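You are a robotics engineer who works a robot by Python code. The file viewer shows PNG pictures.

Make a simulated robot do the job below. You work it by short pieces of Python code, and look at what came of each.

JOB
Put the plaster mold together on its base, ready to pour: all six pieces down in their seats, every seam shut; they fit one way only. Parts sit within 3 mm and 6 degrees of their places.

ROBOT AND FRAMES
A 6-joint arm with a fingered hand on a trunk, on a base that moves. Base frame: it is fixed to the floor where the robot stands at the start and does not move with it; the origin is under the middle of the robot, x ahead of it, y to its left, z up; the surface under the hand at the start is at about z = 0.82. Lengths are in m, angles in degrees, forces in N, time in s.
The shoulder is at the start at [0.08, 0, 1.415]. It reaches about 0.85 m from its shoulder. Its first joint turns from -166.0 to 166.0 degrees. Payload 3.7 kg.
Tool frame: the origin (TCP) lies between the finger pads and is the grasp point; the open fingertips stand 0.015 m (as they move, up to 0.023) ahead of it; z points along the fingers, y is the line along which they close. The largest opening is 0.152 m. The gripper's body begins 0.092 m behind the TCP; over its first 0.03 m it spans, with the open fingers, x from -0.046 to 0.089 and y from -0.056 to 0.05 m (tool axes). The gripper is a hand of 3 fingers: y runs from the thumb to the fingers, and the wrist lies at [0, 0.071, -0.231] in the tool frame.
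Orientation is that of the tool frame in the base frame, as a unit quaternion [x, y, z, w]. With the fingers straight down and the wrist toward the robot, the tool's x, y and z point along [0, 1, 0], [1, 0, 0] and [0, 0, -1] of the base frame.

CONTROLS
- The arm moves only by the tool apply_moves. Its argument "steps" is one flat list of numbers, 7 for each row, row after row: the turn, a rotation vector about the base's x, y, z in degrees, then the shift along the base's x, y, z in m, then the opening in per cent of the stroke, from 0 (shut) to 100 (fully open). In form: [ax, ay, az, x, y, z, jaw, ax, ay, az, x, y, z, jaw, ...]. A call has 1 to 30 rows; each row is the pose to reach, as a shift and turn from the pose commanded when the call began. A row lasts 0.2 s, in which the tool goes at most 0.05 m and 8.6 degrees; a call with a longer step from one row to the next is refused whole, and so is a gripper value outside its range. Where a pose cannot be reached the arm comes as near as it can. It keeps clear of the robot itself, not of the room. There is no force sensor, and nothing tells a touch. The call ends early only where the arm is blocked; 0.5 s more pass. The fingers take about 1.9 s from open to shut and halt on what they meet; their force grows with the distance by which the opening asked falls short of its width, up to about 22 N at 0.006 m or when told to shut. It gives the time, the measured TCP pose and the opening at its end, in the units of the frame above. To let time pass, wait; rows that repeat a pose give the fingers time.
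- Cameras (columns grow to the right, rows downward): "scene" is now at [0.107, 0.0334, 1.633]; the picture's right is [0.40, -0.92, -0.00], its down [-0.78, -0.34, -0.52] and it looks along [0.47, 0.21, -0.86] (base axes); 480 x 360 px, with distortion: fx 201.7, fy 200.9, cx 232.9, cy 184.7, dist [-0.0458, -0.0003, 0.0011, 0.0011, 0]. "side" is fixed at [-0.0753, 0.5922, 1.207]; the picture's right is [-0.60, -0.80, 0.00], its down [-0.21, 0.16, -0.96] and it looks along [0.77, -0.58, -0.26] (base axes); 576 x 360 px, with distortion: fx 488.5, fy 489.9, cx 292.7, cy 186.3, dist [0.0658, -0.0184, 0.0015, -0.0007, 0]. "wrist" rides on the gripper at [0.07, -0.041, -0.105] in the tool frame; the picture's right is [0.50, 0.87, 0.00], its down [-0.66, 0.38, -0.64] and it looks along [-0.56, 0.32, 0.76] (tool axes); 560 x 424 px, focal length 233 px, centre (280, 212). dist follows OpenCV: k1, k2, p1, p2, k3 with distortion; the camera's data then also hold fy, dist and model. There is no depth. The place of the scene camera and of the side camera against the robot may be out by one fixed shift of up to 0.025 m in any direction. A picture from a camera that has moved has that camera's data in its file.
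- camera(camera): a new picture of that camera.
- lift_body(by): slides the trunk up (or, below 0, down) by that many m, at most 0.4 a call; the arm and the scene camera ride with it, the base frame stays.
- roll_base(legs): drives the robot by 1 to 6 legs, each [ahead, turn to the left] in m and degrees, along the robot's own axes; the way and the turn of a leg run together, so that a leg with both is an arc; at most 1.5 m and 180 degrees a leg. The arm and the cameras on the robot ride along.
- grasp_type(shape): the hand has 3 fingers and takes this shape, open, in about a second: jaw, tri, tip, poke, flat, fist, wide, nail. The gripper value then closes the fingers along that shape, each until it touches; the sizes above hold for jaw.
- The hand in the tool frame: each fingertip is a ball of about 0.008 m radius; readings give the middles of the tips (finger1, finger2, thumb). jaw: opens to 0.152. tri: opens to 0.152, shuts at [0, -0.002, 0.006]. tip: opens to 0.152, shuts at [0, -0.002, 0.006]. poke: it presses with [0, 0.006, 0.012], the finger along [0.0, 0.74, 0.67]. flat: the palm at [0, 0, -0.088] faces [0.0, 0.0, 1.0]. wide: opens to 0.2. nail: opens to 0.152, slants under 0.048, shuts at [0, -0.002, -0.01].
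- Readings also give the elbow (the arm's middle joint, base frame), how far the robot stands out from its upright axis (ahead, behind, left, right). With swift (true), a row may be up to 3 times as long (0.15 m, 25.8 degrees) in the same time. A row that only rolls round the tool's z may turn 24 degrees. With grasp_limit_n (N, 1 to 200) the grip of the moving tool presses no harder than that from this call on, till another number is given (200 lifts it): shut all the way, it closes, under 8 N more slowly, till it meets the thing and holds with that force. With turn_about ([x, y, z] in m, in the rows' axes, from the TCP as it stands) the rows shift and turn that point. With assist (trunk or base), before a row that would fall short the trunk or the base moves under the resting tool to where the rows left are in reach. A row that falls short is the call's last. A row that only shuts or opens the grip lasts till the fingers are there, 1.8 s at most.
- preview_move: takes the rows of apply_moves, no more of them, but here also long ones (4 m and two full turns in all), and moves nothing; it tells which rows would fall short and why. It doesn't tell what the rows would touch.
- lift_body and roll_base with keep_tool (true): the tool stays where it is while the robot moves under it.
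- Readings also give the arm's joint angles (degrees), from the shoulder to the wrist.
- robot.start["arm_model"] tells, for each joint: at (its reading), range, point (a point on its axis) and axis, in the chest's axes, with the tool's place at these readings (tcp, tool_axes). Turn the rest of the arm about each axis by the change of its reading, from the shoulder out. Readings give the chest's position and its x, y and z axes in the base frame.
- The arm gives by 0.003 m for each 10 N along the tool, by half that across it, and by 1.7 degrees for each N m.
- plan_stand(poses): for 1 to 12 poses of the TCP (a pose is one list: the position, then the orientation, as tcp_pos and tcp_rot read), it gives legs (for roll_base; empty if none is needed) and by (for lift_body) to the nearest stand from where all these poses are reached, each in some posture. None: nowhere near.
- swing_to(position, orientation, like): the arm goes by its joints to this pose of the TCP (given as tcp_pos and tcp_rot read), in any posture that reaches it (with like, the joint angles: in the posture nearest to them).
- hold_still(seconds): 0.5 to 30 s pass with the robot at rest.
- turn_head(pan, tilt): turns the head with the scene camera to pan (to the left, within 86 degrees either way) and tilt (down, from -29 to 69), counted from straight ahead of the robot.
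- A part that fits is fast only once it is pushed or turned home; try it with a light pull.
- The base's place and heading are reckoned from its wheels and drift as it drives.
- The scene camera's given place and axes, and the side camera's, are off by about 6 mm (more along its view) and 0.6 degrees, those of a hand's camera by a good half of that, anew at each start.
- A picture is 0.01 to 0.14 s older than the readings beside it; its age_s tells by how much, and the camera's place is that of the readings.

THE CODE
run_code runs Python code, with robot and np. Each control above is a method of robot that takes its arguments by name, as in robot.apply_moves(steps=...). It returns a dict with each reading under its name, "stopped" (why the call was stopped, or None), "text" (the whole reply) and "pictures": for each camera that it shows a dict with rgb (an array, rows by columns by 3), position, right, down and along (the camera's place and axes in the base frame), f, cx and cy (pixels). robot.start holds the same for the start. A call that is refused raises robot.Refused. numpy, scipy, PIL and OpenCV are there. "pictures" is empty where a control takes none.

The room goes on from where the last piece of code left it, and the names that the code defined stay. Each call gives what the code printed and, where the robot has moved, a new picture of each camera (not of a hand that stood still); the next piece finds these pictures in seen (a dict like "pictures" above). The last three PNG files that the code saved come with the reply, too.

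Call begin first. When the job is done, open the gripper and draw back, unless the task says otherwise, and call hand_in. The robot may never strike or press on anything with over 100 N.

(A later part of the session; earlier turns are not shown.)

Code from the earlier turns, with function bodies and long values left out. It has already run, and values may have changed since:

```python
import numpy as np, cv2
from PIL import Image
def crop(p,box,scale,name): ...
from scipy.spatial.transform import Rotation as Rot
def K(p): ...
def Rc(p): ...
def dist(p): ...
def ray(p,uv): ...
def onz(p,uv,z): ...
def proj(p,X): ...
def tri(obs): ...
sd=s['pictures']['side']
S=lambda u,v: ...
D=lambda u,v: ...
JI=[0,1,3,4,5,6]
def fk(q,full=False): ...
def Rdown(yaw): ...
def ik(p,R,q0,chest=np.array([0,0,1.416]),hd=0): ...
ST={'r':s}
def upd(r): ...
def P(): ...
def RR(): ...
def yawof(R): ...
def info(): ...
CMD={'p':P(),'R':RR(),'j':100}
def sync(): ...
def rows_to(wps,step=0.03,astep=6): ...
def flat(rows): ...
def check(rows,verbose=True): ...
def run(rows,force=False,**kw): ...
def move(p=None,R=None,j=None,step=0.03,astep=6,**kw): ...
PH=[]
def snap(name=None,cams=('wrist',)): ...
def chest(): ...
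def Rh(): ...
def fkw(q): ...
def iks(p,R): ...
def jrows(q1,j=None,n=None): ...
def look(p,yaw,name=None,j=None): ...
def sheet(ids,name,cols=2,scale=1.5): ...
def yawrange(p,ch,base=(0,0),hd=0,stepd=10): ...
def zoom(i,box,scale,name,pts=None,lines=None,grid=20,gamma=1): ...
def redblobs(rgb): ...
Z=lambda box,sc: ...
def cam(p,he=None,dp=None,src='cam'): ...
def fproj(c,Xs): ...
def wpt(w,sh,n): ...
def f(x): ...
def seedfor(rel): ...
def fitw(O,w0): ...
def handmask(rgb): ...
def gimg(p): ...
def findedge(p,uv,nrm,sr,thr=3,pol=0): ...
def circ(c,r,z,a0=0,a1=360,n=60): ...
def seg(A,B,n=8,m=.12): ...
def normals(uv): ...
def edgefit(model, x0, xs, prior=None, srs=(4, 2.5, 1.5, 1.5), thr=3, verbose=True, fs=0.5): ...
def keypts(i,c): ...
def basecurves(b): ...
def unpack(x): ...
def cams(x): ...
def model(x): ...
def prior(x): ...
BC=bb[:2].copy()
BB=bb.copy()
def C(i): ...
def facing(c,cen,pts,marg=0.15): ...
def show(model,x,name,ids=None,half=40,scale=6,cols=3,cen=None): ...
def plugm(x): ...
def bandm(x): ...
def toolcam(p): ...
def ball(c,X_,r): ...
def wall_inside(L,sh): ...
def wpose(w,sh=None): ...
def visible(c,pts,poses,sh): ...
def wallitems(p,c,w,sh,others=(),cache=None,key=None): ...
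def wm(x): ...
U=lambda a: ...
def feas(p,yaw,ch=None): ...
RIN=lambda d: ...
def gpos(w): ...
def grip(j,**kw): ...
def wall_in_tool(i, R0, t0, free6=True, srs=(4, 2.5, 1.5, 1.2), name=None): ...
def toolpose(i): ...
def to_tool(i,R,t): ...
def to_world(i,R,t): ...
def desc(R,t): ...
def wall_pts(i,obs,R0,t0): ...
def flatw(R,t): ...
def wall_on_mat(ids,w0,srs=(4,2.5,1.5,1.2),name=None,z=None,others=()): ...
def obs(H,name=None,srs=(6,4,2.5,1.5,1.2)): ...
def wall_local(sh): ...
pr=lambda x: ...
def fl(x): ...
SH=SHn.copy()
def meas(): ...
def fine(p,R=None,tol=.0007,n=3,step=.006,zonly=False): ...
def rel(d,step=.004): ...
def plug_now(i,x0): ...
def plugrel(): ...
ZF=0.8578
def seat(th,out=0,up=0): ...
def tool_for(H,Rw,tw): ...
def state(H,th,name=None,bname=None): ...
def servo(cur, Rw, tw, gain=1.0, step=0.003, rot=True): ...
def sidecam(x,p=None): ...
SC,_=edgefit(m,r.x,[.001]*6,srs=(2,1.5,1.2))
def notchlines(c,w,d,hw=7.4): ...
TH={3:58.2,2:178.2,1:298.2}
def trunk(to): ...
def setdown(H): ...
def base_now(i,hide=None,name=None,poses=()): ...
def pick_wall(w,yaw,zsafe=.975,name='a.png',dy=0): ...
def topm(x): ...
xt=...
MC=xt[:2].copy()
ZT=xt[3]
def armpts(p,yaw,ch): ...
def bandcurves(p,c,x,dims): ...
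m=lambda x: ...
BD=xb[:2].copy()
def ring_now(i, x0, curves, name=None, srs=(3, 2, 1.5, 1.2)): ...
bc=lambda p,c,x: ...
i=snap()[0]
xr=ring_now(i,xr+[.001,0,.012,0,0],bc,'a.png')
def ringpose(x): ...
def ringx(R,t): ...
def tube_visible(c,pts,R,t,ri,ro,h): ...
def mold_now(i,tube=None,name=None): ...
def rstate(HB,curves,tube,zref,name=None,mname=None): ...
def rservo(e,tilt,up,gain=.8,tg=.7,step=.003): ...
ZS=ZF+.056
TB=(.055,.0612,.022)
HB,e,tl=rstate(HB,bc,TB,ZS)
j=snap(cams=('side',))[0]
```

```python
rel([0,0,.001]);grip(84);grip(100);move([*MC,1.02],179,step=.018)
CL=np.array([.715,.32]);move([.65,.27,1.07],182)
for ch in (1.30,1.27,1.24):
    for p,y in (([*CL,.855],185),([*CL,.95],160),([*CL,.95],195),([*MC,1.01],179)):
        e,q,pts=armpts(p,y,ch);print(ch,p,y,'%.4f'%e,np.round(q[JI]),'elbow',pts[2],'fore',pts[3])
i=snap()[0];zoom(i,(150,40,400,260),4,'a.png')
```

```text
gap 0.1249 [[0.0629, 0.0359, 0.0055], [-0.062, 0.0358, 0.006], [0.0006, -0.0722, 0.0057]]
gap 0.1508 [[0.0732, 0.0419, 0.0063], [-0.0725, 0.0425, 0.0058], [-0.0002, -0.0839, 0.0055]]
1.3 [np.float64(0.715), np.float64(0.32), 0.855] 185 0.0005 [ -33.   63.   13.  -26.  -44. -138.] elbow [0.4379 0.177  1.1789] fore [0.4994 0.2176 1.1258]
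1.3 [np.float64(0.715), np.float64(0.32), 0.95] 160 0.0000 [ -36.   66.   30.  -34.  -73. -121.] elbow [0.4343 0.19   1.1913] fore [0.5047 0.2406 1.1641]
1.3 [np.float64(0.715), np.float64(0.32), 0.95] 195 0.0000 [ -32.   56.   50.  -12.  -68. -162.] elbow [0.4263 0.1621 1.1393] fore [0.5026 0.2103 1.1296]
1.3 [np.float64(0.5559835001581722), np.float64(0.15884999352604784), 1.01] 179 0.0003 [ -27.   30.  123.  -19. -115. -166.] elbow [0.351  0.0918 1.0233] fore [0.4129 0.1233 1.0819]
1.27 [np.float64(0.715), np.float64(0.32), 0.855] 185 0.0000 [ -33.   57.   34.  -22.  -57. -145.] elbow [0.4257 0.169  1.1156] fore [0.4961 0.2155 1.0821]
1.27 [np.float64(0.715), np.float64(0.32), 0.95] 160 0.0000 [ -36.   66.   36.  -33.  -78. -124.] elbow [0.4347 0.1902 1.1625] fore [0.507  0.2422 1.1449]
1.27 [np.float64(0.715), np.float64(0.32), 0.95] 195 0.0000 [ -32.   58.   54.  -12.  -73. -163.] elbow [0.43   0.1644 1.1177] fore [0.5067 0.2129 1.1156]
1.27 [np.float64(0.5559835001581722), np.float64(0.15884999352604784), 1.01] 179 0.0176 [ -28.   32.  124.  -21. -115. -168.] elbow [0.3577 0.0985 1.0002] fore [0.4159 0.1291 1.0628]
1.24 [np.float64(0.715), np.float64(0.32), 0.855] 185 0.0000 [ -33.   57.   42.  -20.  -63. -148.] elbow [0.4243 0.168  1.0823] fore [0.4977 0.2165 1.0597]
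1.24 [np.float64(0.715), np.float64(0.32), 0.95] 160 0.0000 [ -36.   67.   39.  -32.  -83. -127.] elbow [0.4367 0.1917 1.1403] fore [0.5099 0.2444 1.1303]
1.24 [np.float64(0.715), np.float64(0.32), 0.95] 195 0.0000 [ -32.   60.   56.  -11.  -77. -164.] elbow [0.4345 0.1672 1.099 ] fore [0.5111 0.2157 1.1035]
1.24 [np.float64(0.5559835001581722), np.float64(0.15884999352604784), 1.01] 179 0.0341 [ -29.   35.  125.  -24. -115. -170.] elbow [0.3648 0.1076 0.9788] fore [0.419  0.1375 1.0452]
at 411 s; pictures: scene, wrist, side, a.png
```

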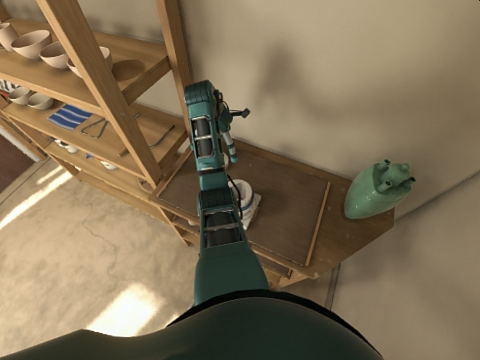

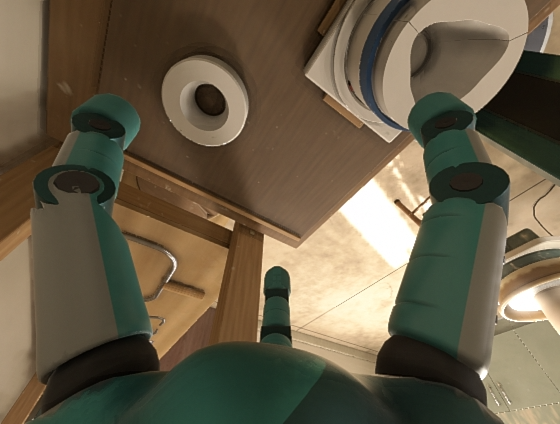

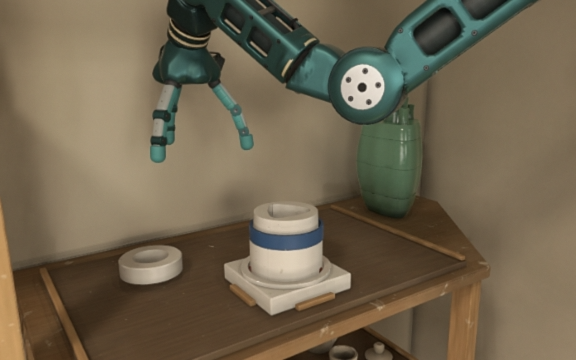

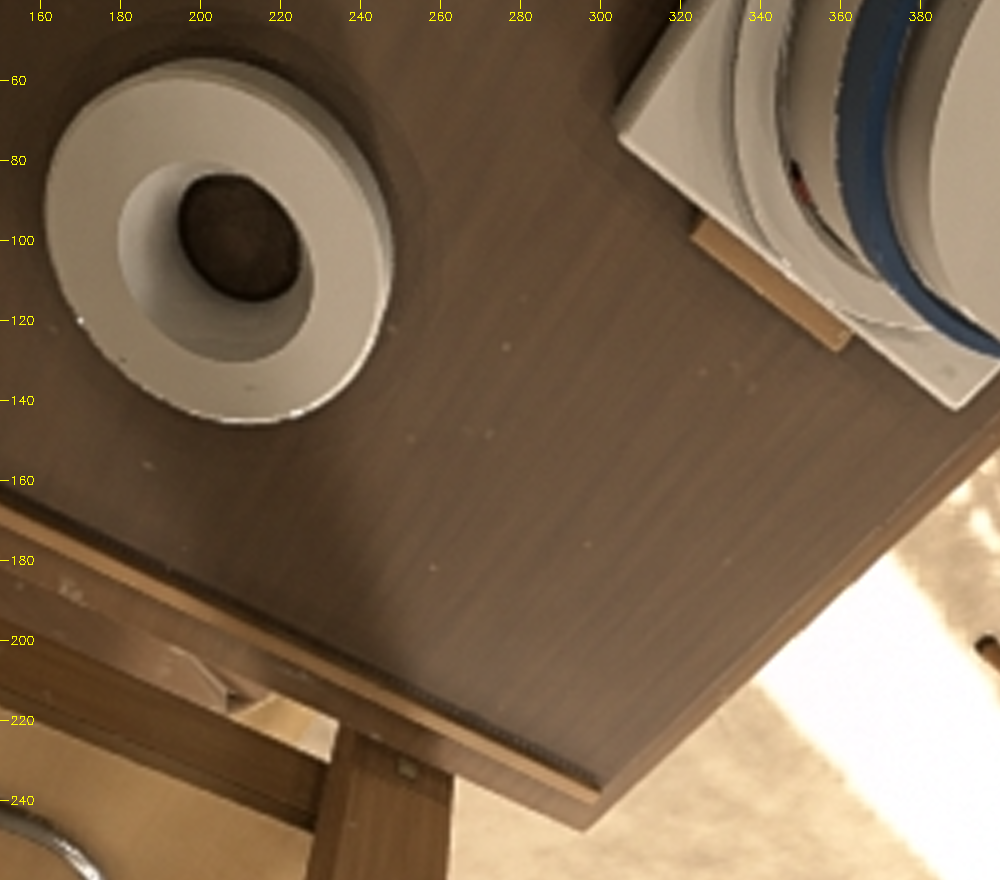

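```python
move([.69,.305,1.085],182);trunk(1.28)
V=[look([*CL,.97],160),look([*CL,.95],193),look([*CL,.91],180)]
ims=[zoom(i,(180,50,380,250),4,None) for i in V];Image.fromarray(np.hstack(ims[:2])).save('a.png');Image.fromarray(ims[2]).save('b.png')
zoom(sd,(105,230,200,300),12,'c.png',gamma=.7)
```

```text
t 414.7 tcp [0.6901 0.3039 0.9813] yaw -178.06 z [ 0.0028  0.     -1.    ] gap 0.1508 q [-34.0, 54.4, 0.0, 65.8, -20.1, -85.1, -152.6] chest [0.0901, -0.0009, 1.2803]
166 None [0.7148 0.3209 0.9701] 160.05
167 None [0.7139 0.3204 0.9506] -167.09
168 None [0.7146 0.3227 0.9103] -179.84
at 420 s; pictures: scene, wrist, side, a.png, b.png, c.png
```

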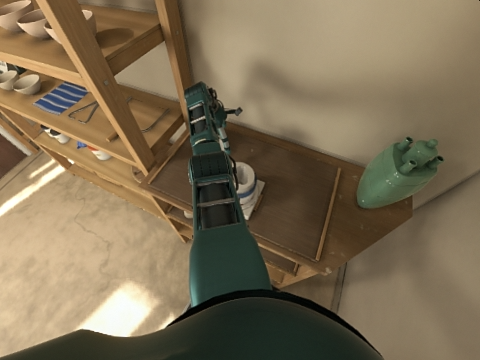

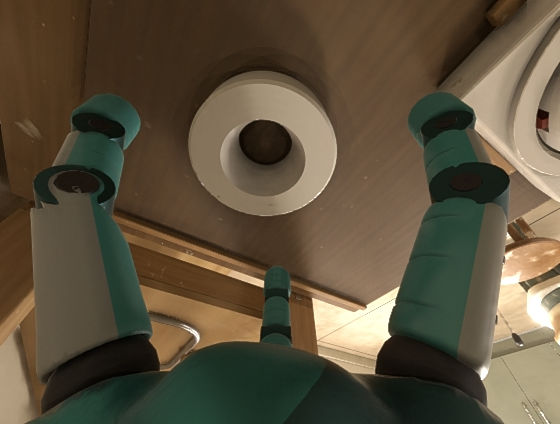

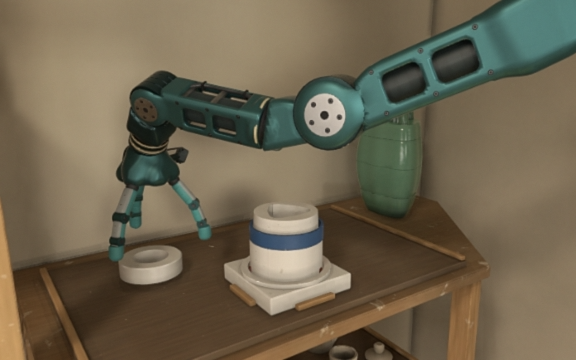

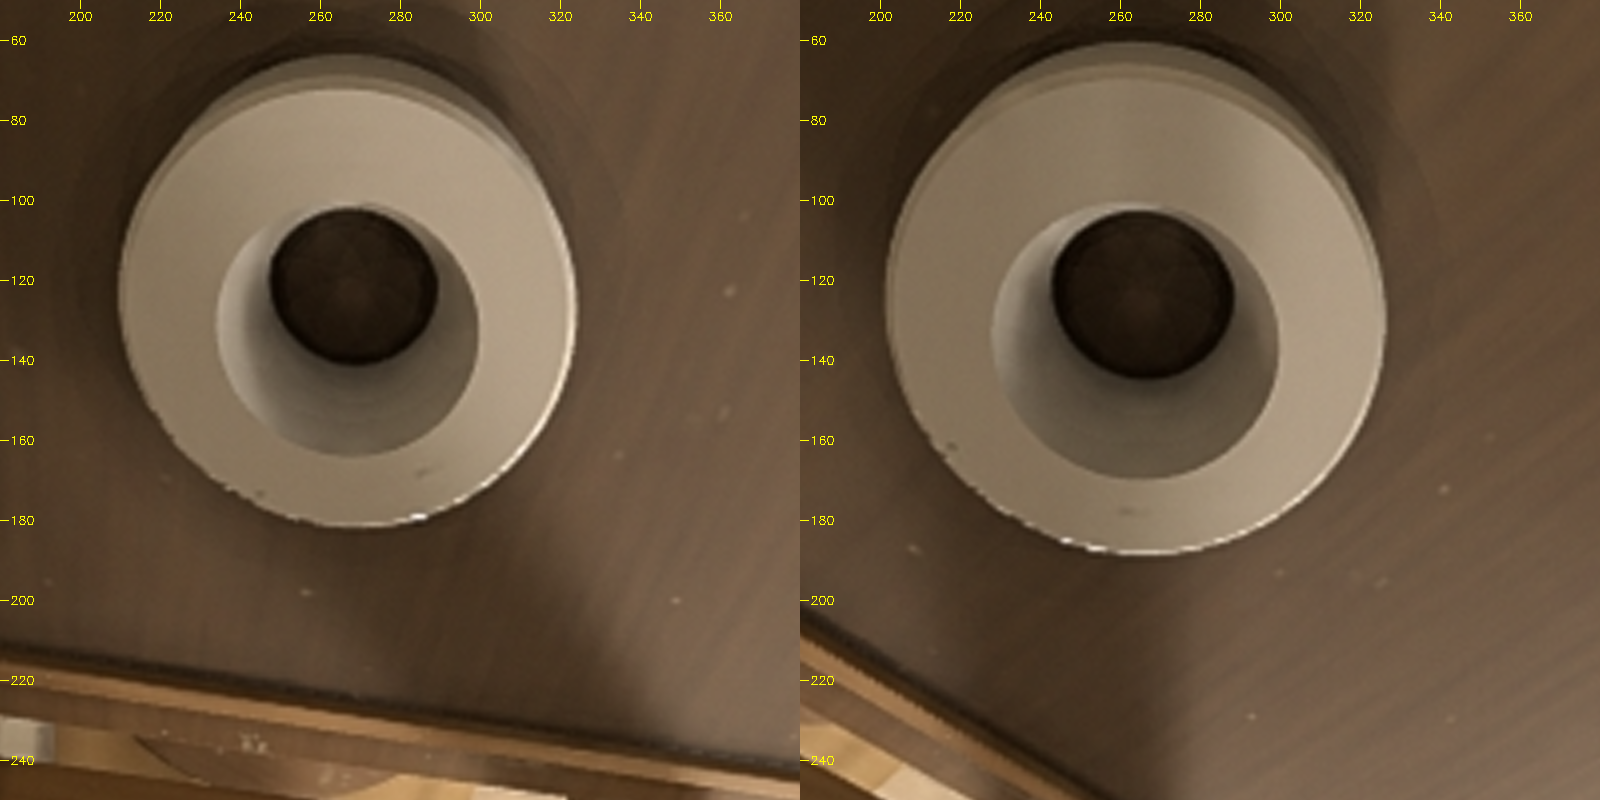

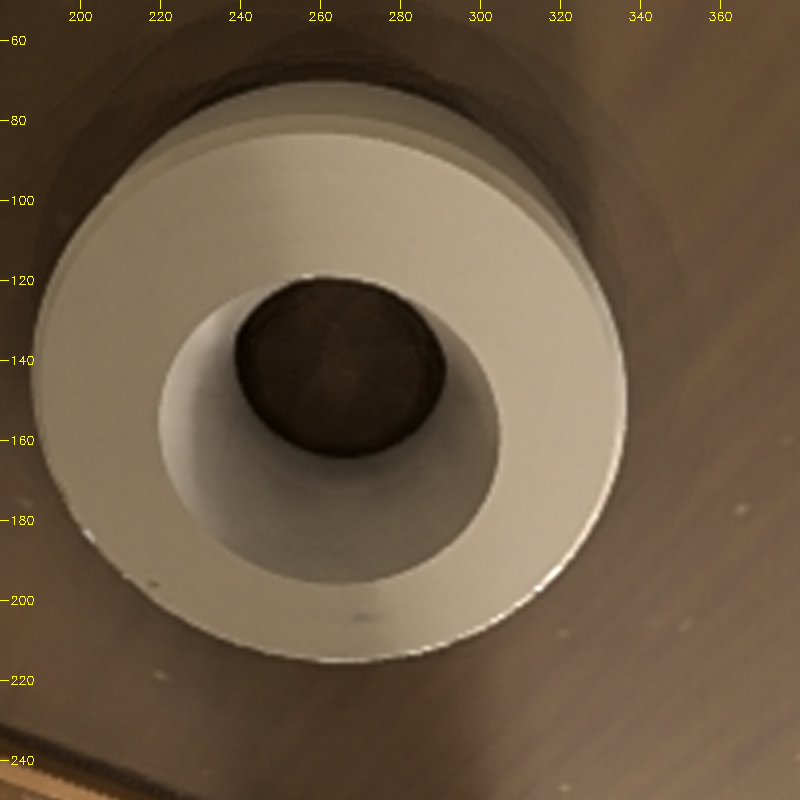

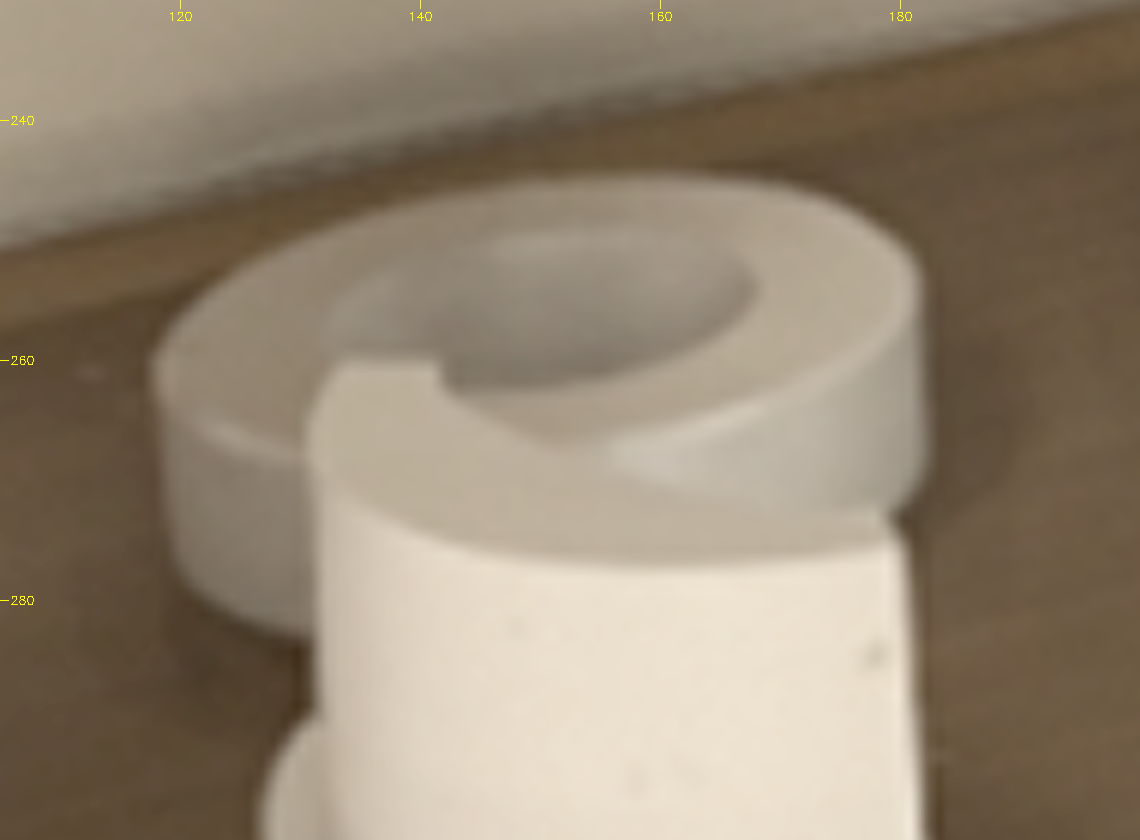

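```python
zz=Z((180,50),4)
q,e=tri([(C(166),zz(347,330)),(C(167),zz(335,340)),(C(168),zz(330,428))]);print(q,e)
def collarcurves(p,c,x,d):
    Ro,Rc_,Rh,h,hc,rh,hb=d;zb=x[2]   # zb: underside of the flange
    t_=circ(x[:2],Rc_,zb+h,n=90);o=circ(x[:2],Ro,zb+h-hc,n=90);b=circ(x[:2],Ro,zb,n=90);hole=circ(x[:2],Rh,zb+h,n=60);hb_=circ(x[:2],rh,zb-hb,n=40)
    return [(p,fproj(c,t_),facing(c,x,t_,-.2)),(p,fproj(c,o),facing(c,x,o,-.6)),(p,fproj(c,b),facing(c,x,b,.08)),(p,fproj(c,hole),None),(p,fproj(c,hb_),~facing(c,x,hb_,0.0))]
VC=[165,166,167,168,18,12,17]
def m(x):
    its=[it for i in VC for it in collarcurves(PH[i],C(i),x[:3],x[3:])]
    return [(a,b,(v if (k%5!=4 or k<20) else v&False)) for k,(a,b,v) in enumerate(its)]
xc,sdv=edgefit(m,[q[0],q[1],q[2]-.028,.052,.050,.030,.028,.002,.022,.008],[.001]*10,srs=(3,2,1.5,1.2));print(xc,sdv);show(m,xc,'a.png',ids=[166,167,168,18],half=90,scale=5,cols=2)
```

```text
[0.7231 0.3269 0.8605] [array([ 0.0025, -0.0988]), array([-0.2672, -0.3262]), array([0.3381, 0.418 ])]
n 1485 rms 0.37
[0.7222 0.3275 0.8392 0.0522 0.0524 0.0298 0.0268 0.0019 0.0219 0.0093] [0.     0.0001 0.0002 0.     0.0001 0.     0.0002 0.0001 0.0002 0.0006]
at 420 s; pictures: a.png
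```

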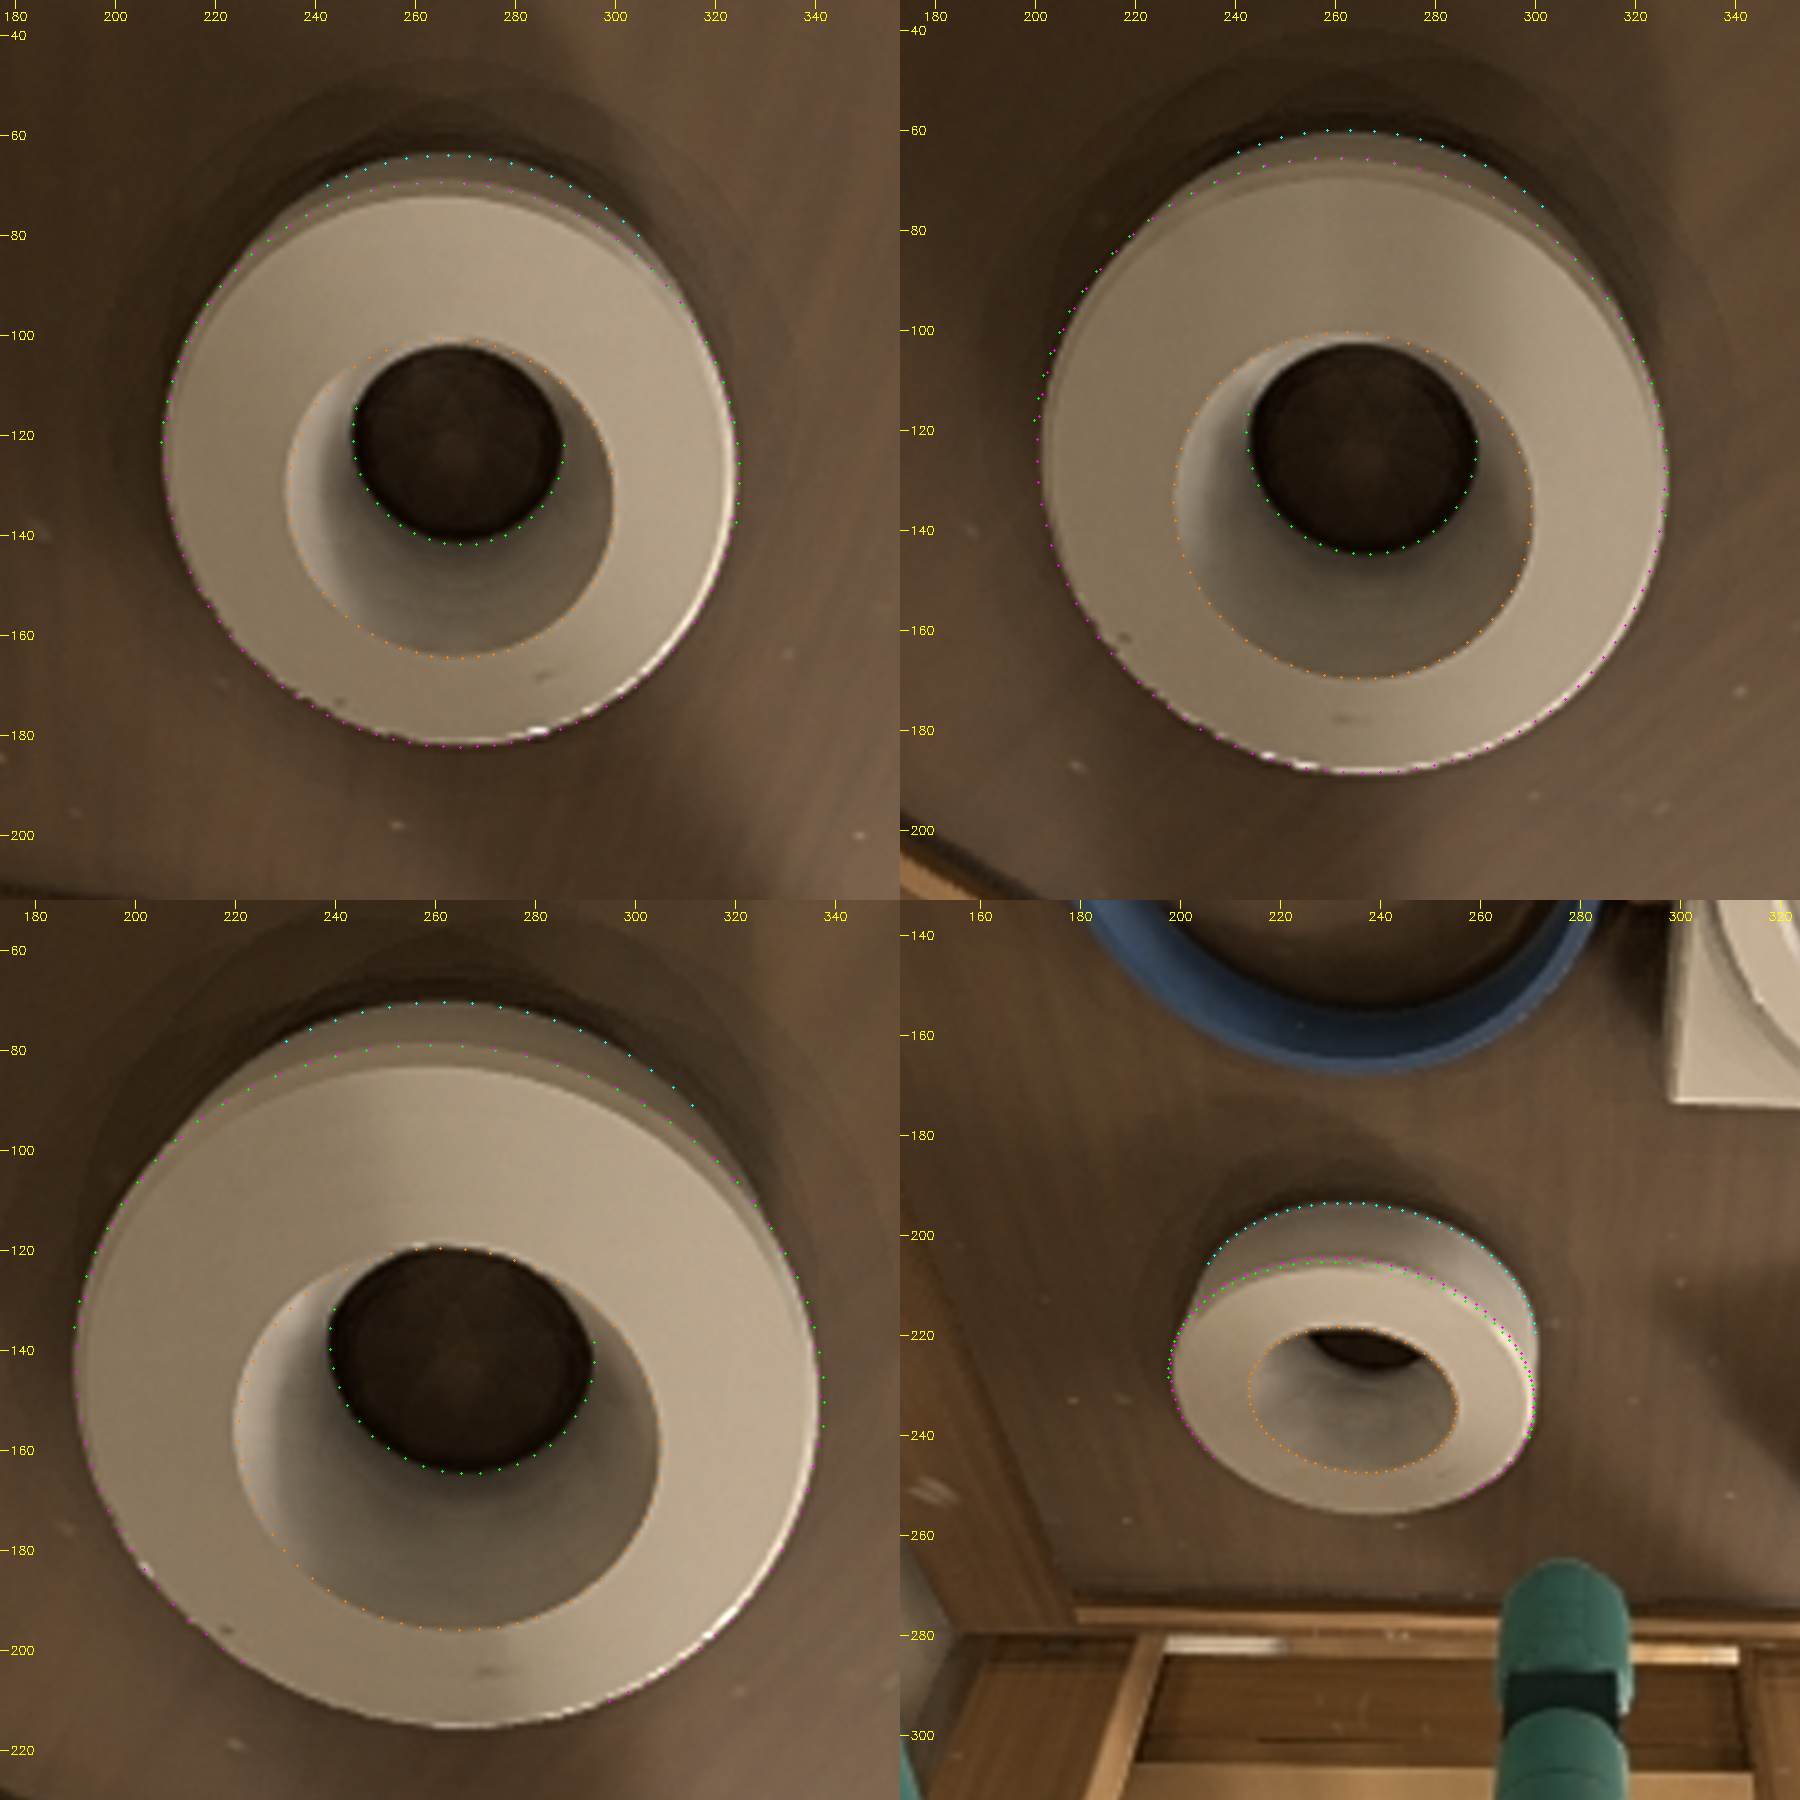

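```python
xc[4]=.0497;xc[7]=.003
xc,sdv=edgefit(m,xc,[.001]*10,srs=(1.2,1.2,1));print(xc)
CL=xc[:2].copy();CD=xc[3:].copy();cc=lambda p,c,x:collarcurves(p,c,x,CD)
move([*CL,.93],188);trunk(1.258);print(feas([*CL,.858],188))
move([*CL,.88],188,88,step=.012);upd(robot.hold_still(seconds=.5));fine([*CL,.864],n=2);rel([0,0,-.006])
i=snap()[0];xr=ring_now(i,[*CL,xc[2],0,0],cc);info()
grip(75);grip(63);i=snap()[0];xr=ring_now(i,xr,cc)
rel([0,0,.012],step=.004);i=snap()[0];xr=ring_now(i,xr+[0,0,.012,0,0],cc,'a.png');print(ST['r']['fingertips'])
```

```text
n 1396 rms 0.35
[0.7222 0.3275 0.8392 0.0522 0.0503 0.0298 0.0271 0.0022 0.0219 0.0093]
t 422.4 tcp [0.7223 0.3302 0.9075] yaw -171.97 z [-0.0017  0.0041 -1.    ] gap 0.1508 q [-33.4, 60.9, 0.0, 40.3, -17.5, -65.1, -152.3] chest [0.0894, -0.0008, 1.2586]
  61  27  -53 -147
fine err mm [ 1.1 -0.9  1.5] cmd-meas [ 0.3  1.  -0.6]
n 195 rms 0.24
ring [0.7221 0.3272 0.8386] tilt [ 0.0348 -0.0903] rel tcp [ 0.0008 -0.0015 -0.0191]
t 427.7 tcp [0.7203 0.3288 0.857 ] yaw -171.89 z [ 0.0004 -0.0056 -1.    ] gap 0.1329 q [-33.6, 61.7, 0.0, 27.5, -20.4, -54.0, -147.7] chest [0.0895, -0.0008, 1.2586]
gap 0.1133 [[0.056, 0.0334, 0.0055], [-0.0564, 0.0315, 0.0064], [0.0001, -0.0648, 0.0063]]
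gap 0.0984 [[0.0494, 0.0292, 0.0057], [-0.0476, 0.028, 0.0059], [-0.0005, -0.0603, 0.0055]]
n 174 rms 0.24
ring [0.7231 0.3285 0.839 ] tilt [ 0.0235 -0.1133] rel tcp [ 0.0015 -0.0006 -0.0192]
n 110 rms 0.37
ring [0.7228 0.328  0.8491] tilt [-2.381  -0.4706] rel tcp [ 0.0011  0.0005 -0.02  ]
[[0.0491, 0.0281, 0.0055], [-0.0485, 0.0287, 0.0076], [-0.0005, -0.0603, 0.0055]]
at 433 s; pictures: scene, wrist, side, a.png
```

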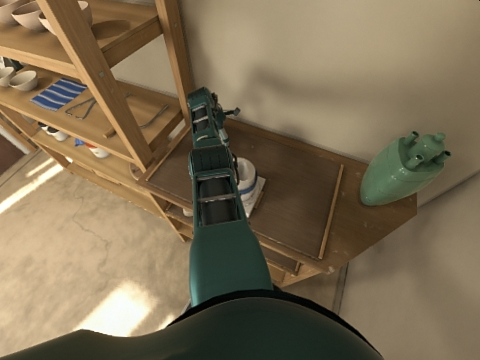

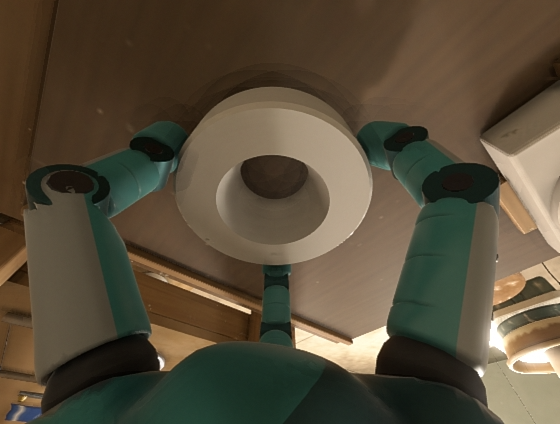

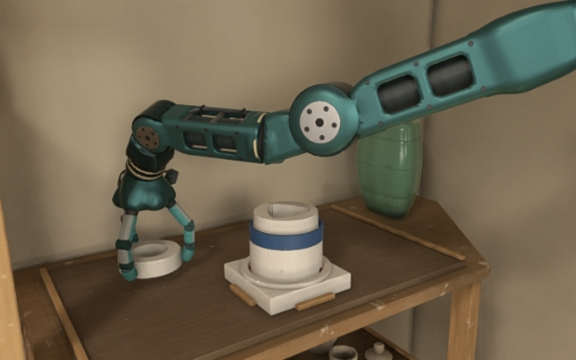

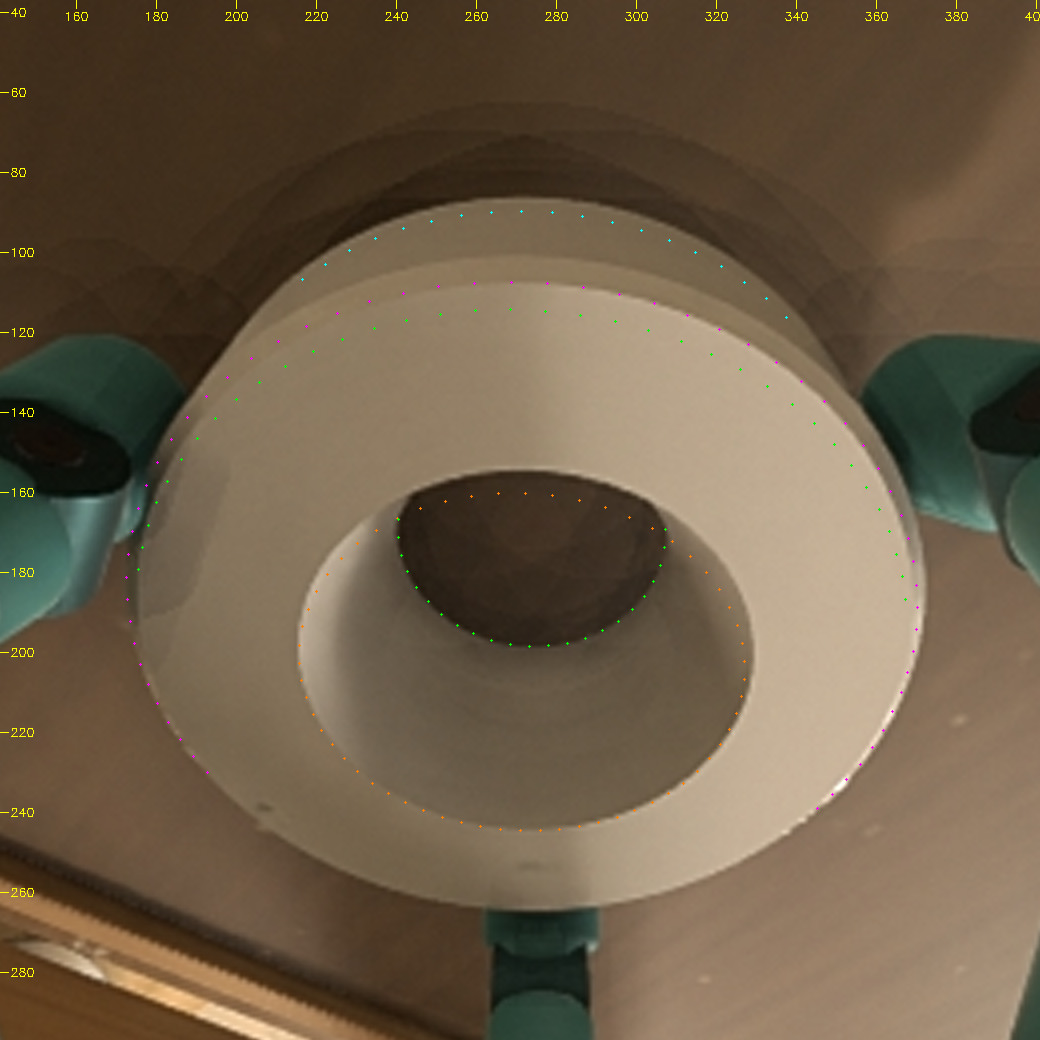

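```python
i0=len(PH)-2;x_=ring_now(i0,[.7231,.3285,.839,0,0],cc);HC=to_tool(i0,*ringpose(x_))
xr=ring_now(i,ringx(*to_world(i,*HC)),cc,'a.png',srs=(2.5,2,1.5,1.2));HC=to_tool(i,*ringpose(xr))
move([.70,.31,1.0],186,step=.018);trunk(1.475)
move([.62,.27,1.22],186,step=.018);upd(robot.hold_still(seconds=.5));j1=snap(cams=('side',))[0]
move([.66,.27,1.22],150,step=.018);upd(robot.hold_still(seconds=.5));j2=snap(cams=('side',))[0]
ims=[]
for j in (j1,j2):
    u=proj(sidecam(SC),PH[j]['tp']-[0,0,.015])[0].round().astype(int);ims.append(zoom(j,(u[0]-50,u[1]-35,u[0]+50,u[1]+35),10,None,gamma=.7))
Image.fromarray(np.vstack(ims)).save('b.png')
```

```text
n 174 rms 0.24
ring [0.7231 0.3285 0.839 ] tilt [ 0.0235 -0.1133] rel tcp [ 0.0015 -0.0006 -0.0192]
n 175 rms 0.25
ring [0.7233 0.3269 0.8496] tilt [-0.162   0.0958] rel tcp [ 0.0016 -0.0006 -0.0195]
t 439.1 tcp [0.7006 0.3083 1.2182] yaw -174.00 z [-0.0039 -0.0073 -1.    ] gap 0.0979 q [-33.3, 60.3, 0.0, 63.1, -17.3, -87.1, -157.7] chest [0.0912, -0.0006, 1.4725]
at 443 s; pictures: scene, wrist, side, a.png, b.png
```

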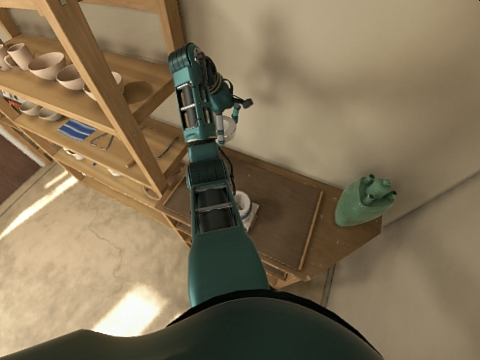

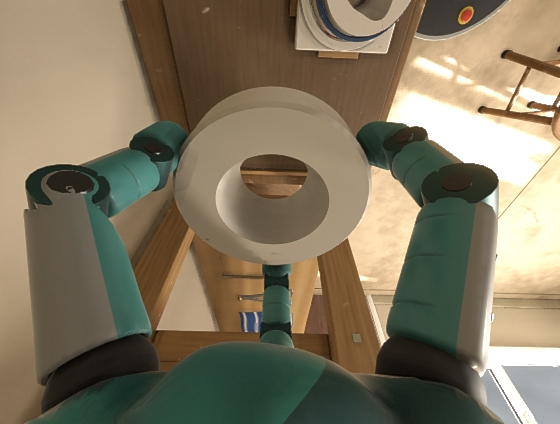

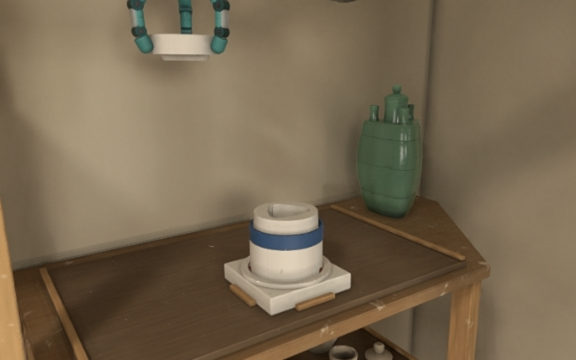

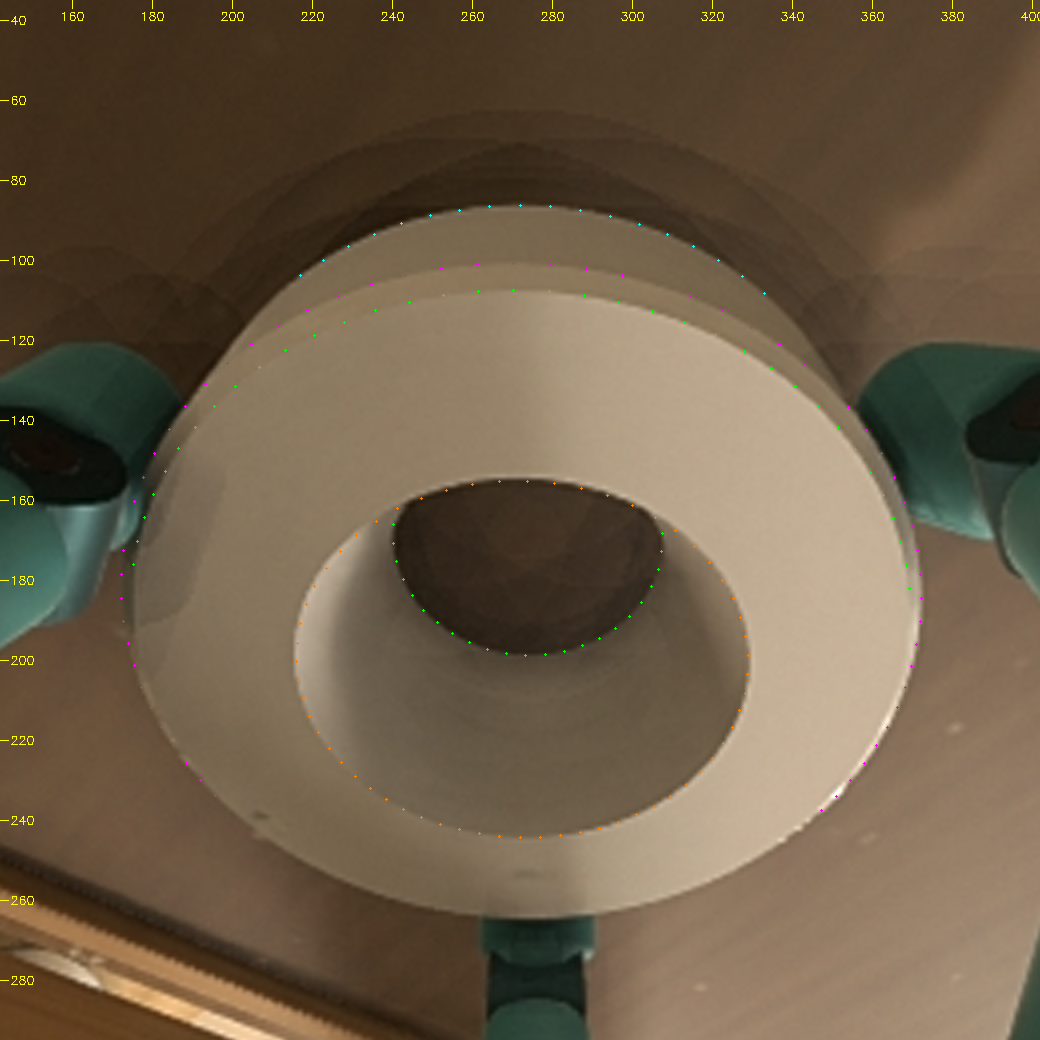

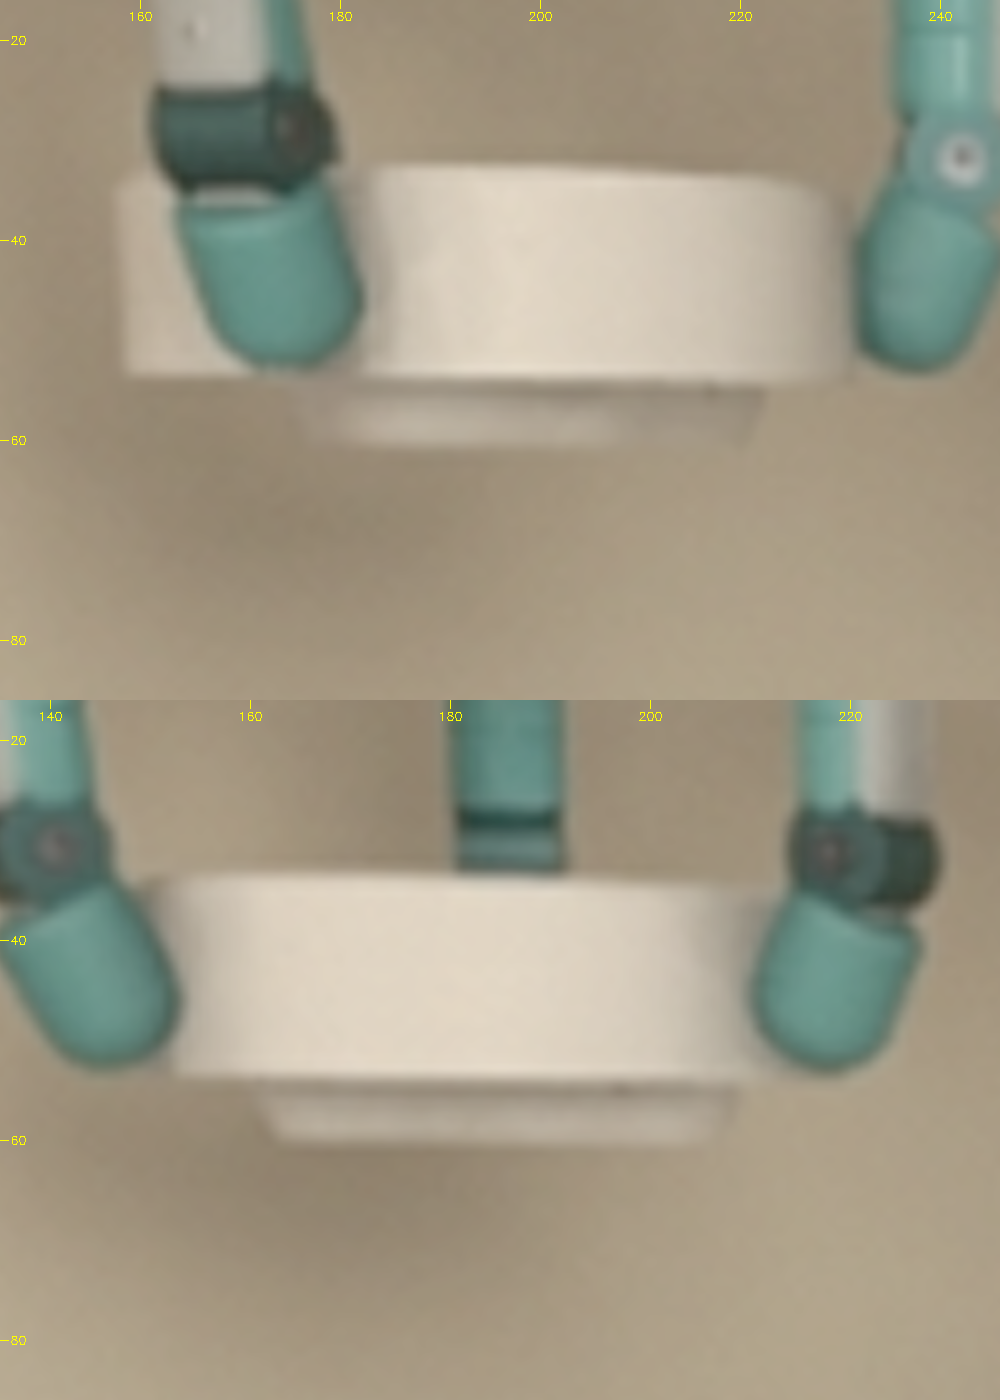

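```python
def tilted(yaw,ang,az=158):
    ax=np.cross([0,0,-1.],[*U(az),0]);return Rot.from_rotvec(ax*np.radians(ang)).as_matrix()@Rdown(yaw)
q0=np.array(ST['r']['joint angles'])
for p in ([.60,.30,1.20],[.63,.28,1.20],[.58,.30,1.17],[.62,.30,1.17]):
  for yaw in (150,175,195):
    out=[]
    for ang in (20,30,40):
        q,e=ik(p,tilted(yaw,ang),q0,chest());out.append(str(np.round(q[JI]).astype(int)) if e<1e-3 else '--')
    print(p,yaw,out)
```

```text
[0.6, 0.3, 1.2] 150 ['--', '--', '[ -28   67   41   -3 -112 -125]']
[0.6, 0.3, 1.2] 175 ['[ -32   53   78   -9 -111 -145]', '[ -29   57   68    0 -111 -143]', '[ -25   61   55    9 -108 -142]']
[0.6, 0.3, 1.2] 195 ['[ -30   51   82    4 -106 -159]', '[ -26   54   72   13 -106 -157]', '[ -23   58   60   21 -104 -156]']
[0.63, 0.28, 1.2] 150 ['[ -31   60   62  -20 -113 -130]', '[ -28   65   48  -11 -111 -128]', '[ -25   79   13   -3  -97 -127]']
[0.63, 0.28, 1.2] 175 ['[ -29   55   72   -7 -107 -148]', '[ -25   60   60    1 -106 -146]', '[ -22   66   43    9 -102 -146]']
[0.63, 0.28, 1.2] 195 ['[ -26   53   76    6 -103 -162]', '[ -23   58   64   14 -102 -161]', '[ -20   63   49   21  -99 -161]']
[0.58, 0.3, 1.17] 150 ['--', '--', '[ -29   60   51   -3 -115 -125]']
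[0.58, 0.3, 1.17] 175 ['[ -33   47   83   -9 -110 -144]', '[ -30   51   74    0 -111 -142]', '[ -26   55   62    9 -109 -141]']
[0.58, 0.3, 1.17] 195 ['[ -31   45   86    3 -105 -158]', '[ -27   48   77   12 -106 -156]', '[ -24   52   66   20 -104 -155]']
[0.62, 0.3, 1.17] 150 ['[ -33   58   60  -20 -109 -126]', '[ -30   63   46  -11 -107 -125]', '--']
[0.62, 0.3, 1.17] 175 ['[ -31   53   70   -8 -103 -145]', '[ -28   58   58    0 -102 -144]', '[ -25   64   41    8  -98 -145]']
[0.62, 0.3, 1.17] 195 ['[ -29   51   74    4  -99 -160]', '[ -25   55   63   13  -98 -159]', '[ -23   61   47   20  -95 -160]']
at 443 s; pictures: none, as the robot has not moved
```

```python
SV=[j1,j2]
def sidesnap():
    upd(robot.hold_still(seconds=.5));a,b=snap(cams=('wrist','side'));PH[b]['w']=a;SV.append(b);return b
def sidezoom(js,name,cols=2):
    ims=[]
    for j in js:
        u=proj(sidecam(SC),PH[j]['tp']+PH[j]['tR']@[0,0,.015])[0].round().astype(int);ims.append(zoom(j,(u[0]-45,u[1]-32,u[0]+45,u[1]+32),10,None,gamma=.7))
    while len(ims)%cols: ims.append(ims[0]*0)
    Image.fromarray(np.vstack([np.hstack(ims[k:k+cols]) for k in range(0,len(ims),cols)])).save(name)
pp=[.63,.28,1.21]
for y in (155,170,185,195):
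    move(pp,y,step=.018,astep=4);sidesnap()
move([.63,.28,1.20],tilted(195,30),astep=3);a=sidesnap()
move([.63,.28,1.20],tilted(175,30),astep=3);b=sidesnap()
move([.63,.28,1.20],tilted(155,28),astep=3);c=sidesnap()
move([.63,.28,1.20],175,astep=3);d=sidesnap()
sidezoom([a,b,c,d],'a.png')
for j in SV[2:]:
    i=PH[j]['w'];xr=ring_now(i,ringx(*to_world(i,*HC)),cc) if abs(PH[j]['tR'][2,2])>.99 else None
```

```text
n 164 rms 0.31
ring [0.6317 0.2794 1.1906] tilt [ 0.4114 -0.5482] rel tcp [ 0.0016 -0.0012 -0.0199]
n 161 rms 0.31
ring [0.6326 0.2797 1.191 ] tilt [ 0.5964 -0.1587] rel tcp [ 0.0018 -0.0008 -0.02  ]
n 163 rms 0.29
ring [0.632  0.2806 1.1909] tilt [0.8982 0.0219] rel tcp [ 0.0018 -0.0002 -0.0201]
n 163 rms 0.30
ring [0.633  0.2804 1.1909] tilt [ 0.971  -0.0769] rel tcp [ 0.0019  0.0001 -0.0201]
n 164 rms 0.32
ring [0.6316 0.2791 1.1811] tilt [ 0.6253 -0.0468] rel tcp [ 0.0016 -0.0009 -0.0206]
at 462 s; pictures: scene, wrist, side, a.png
```

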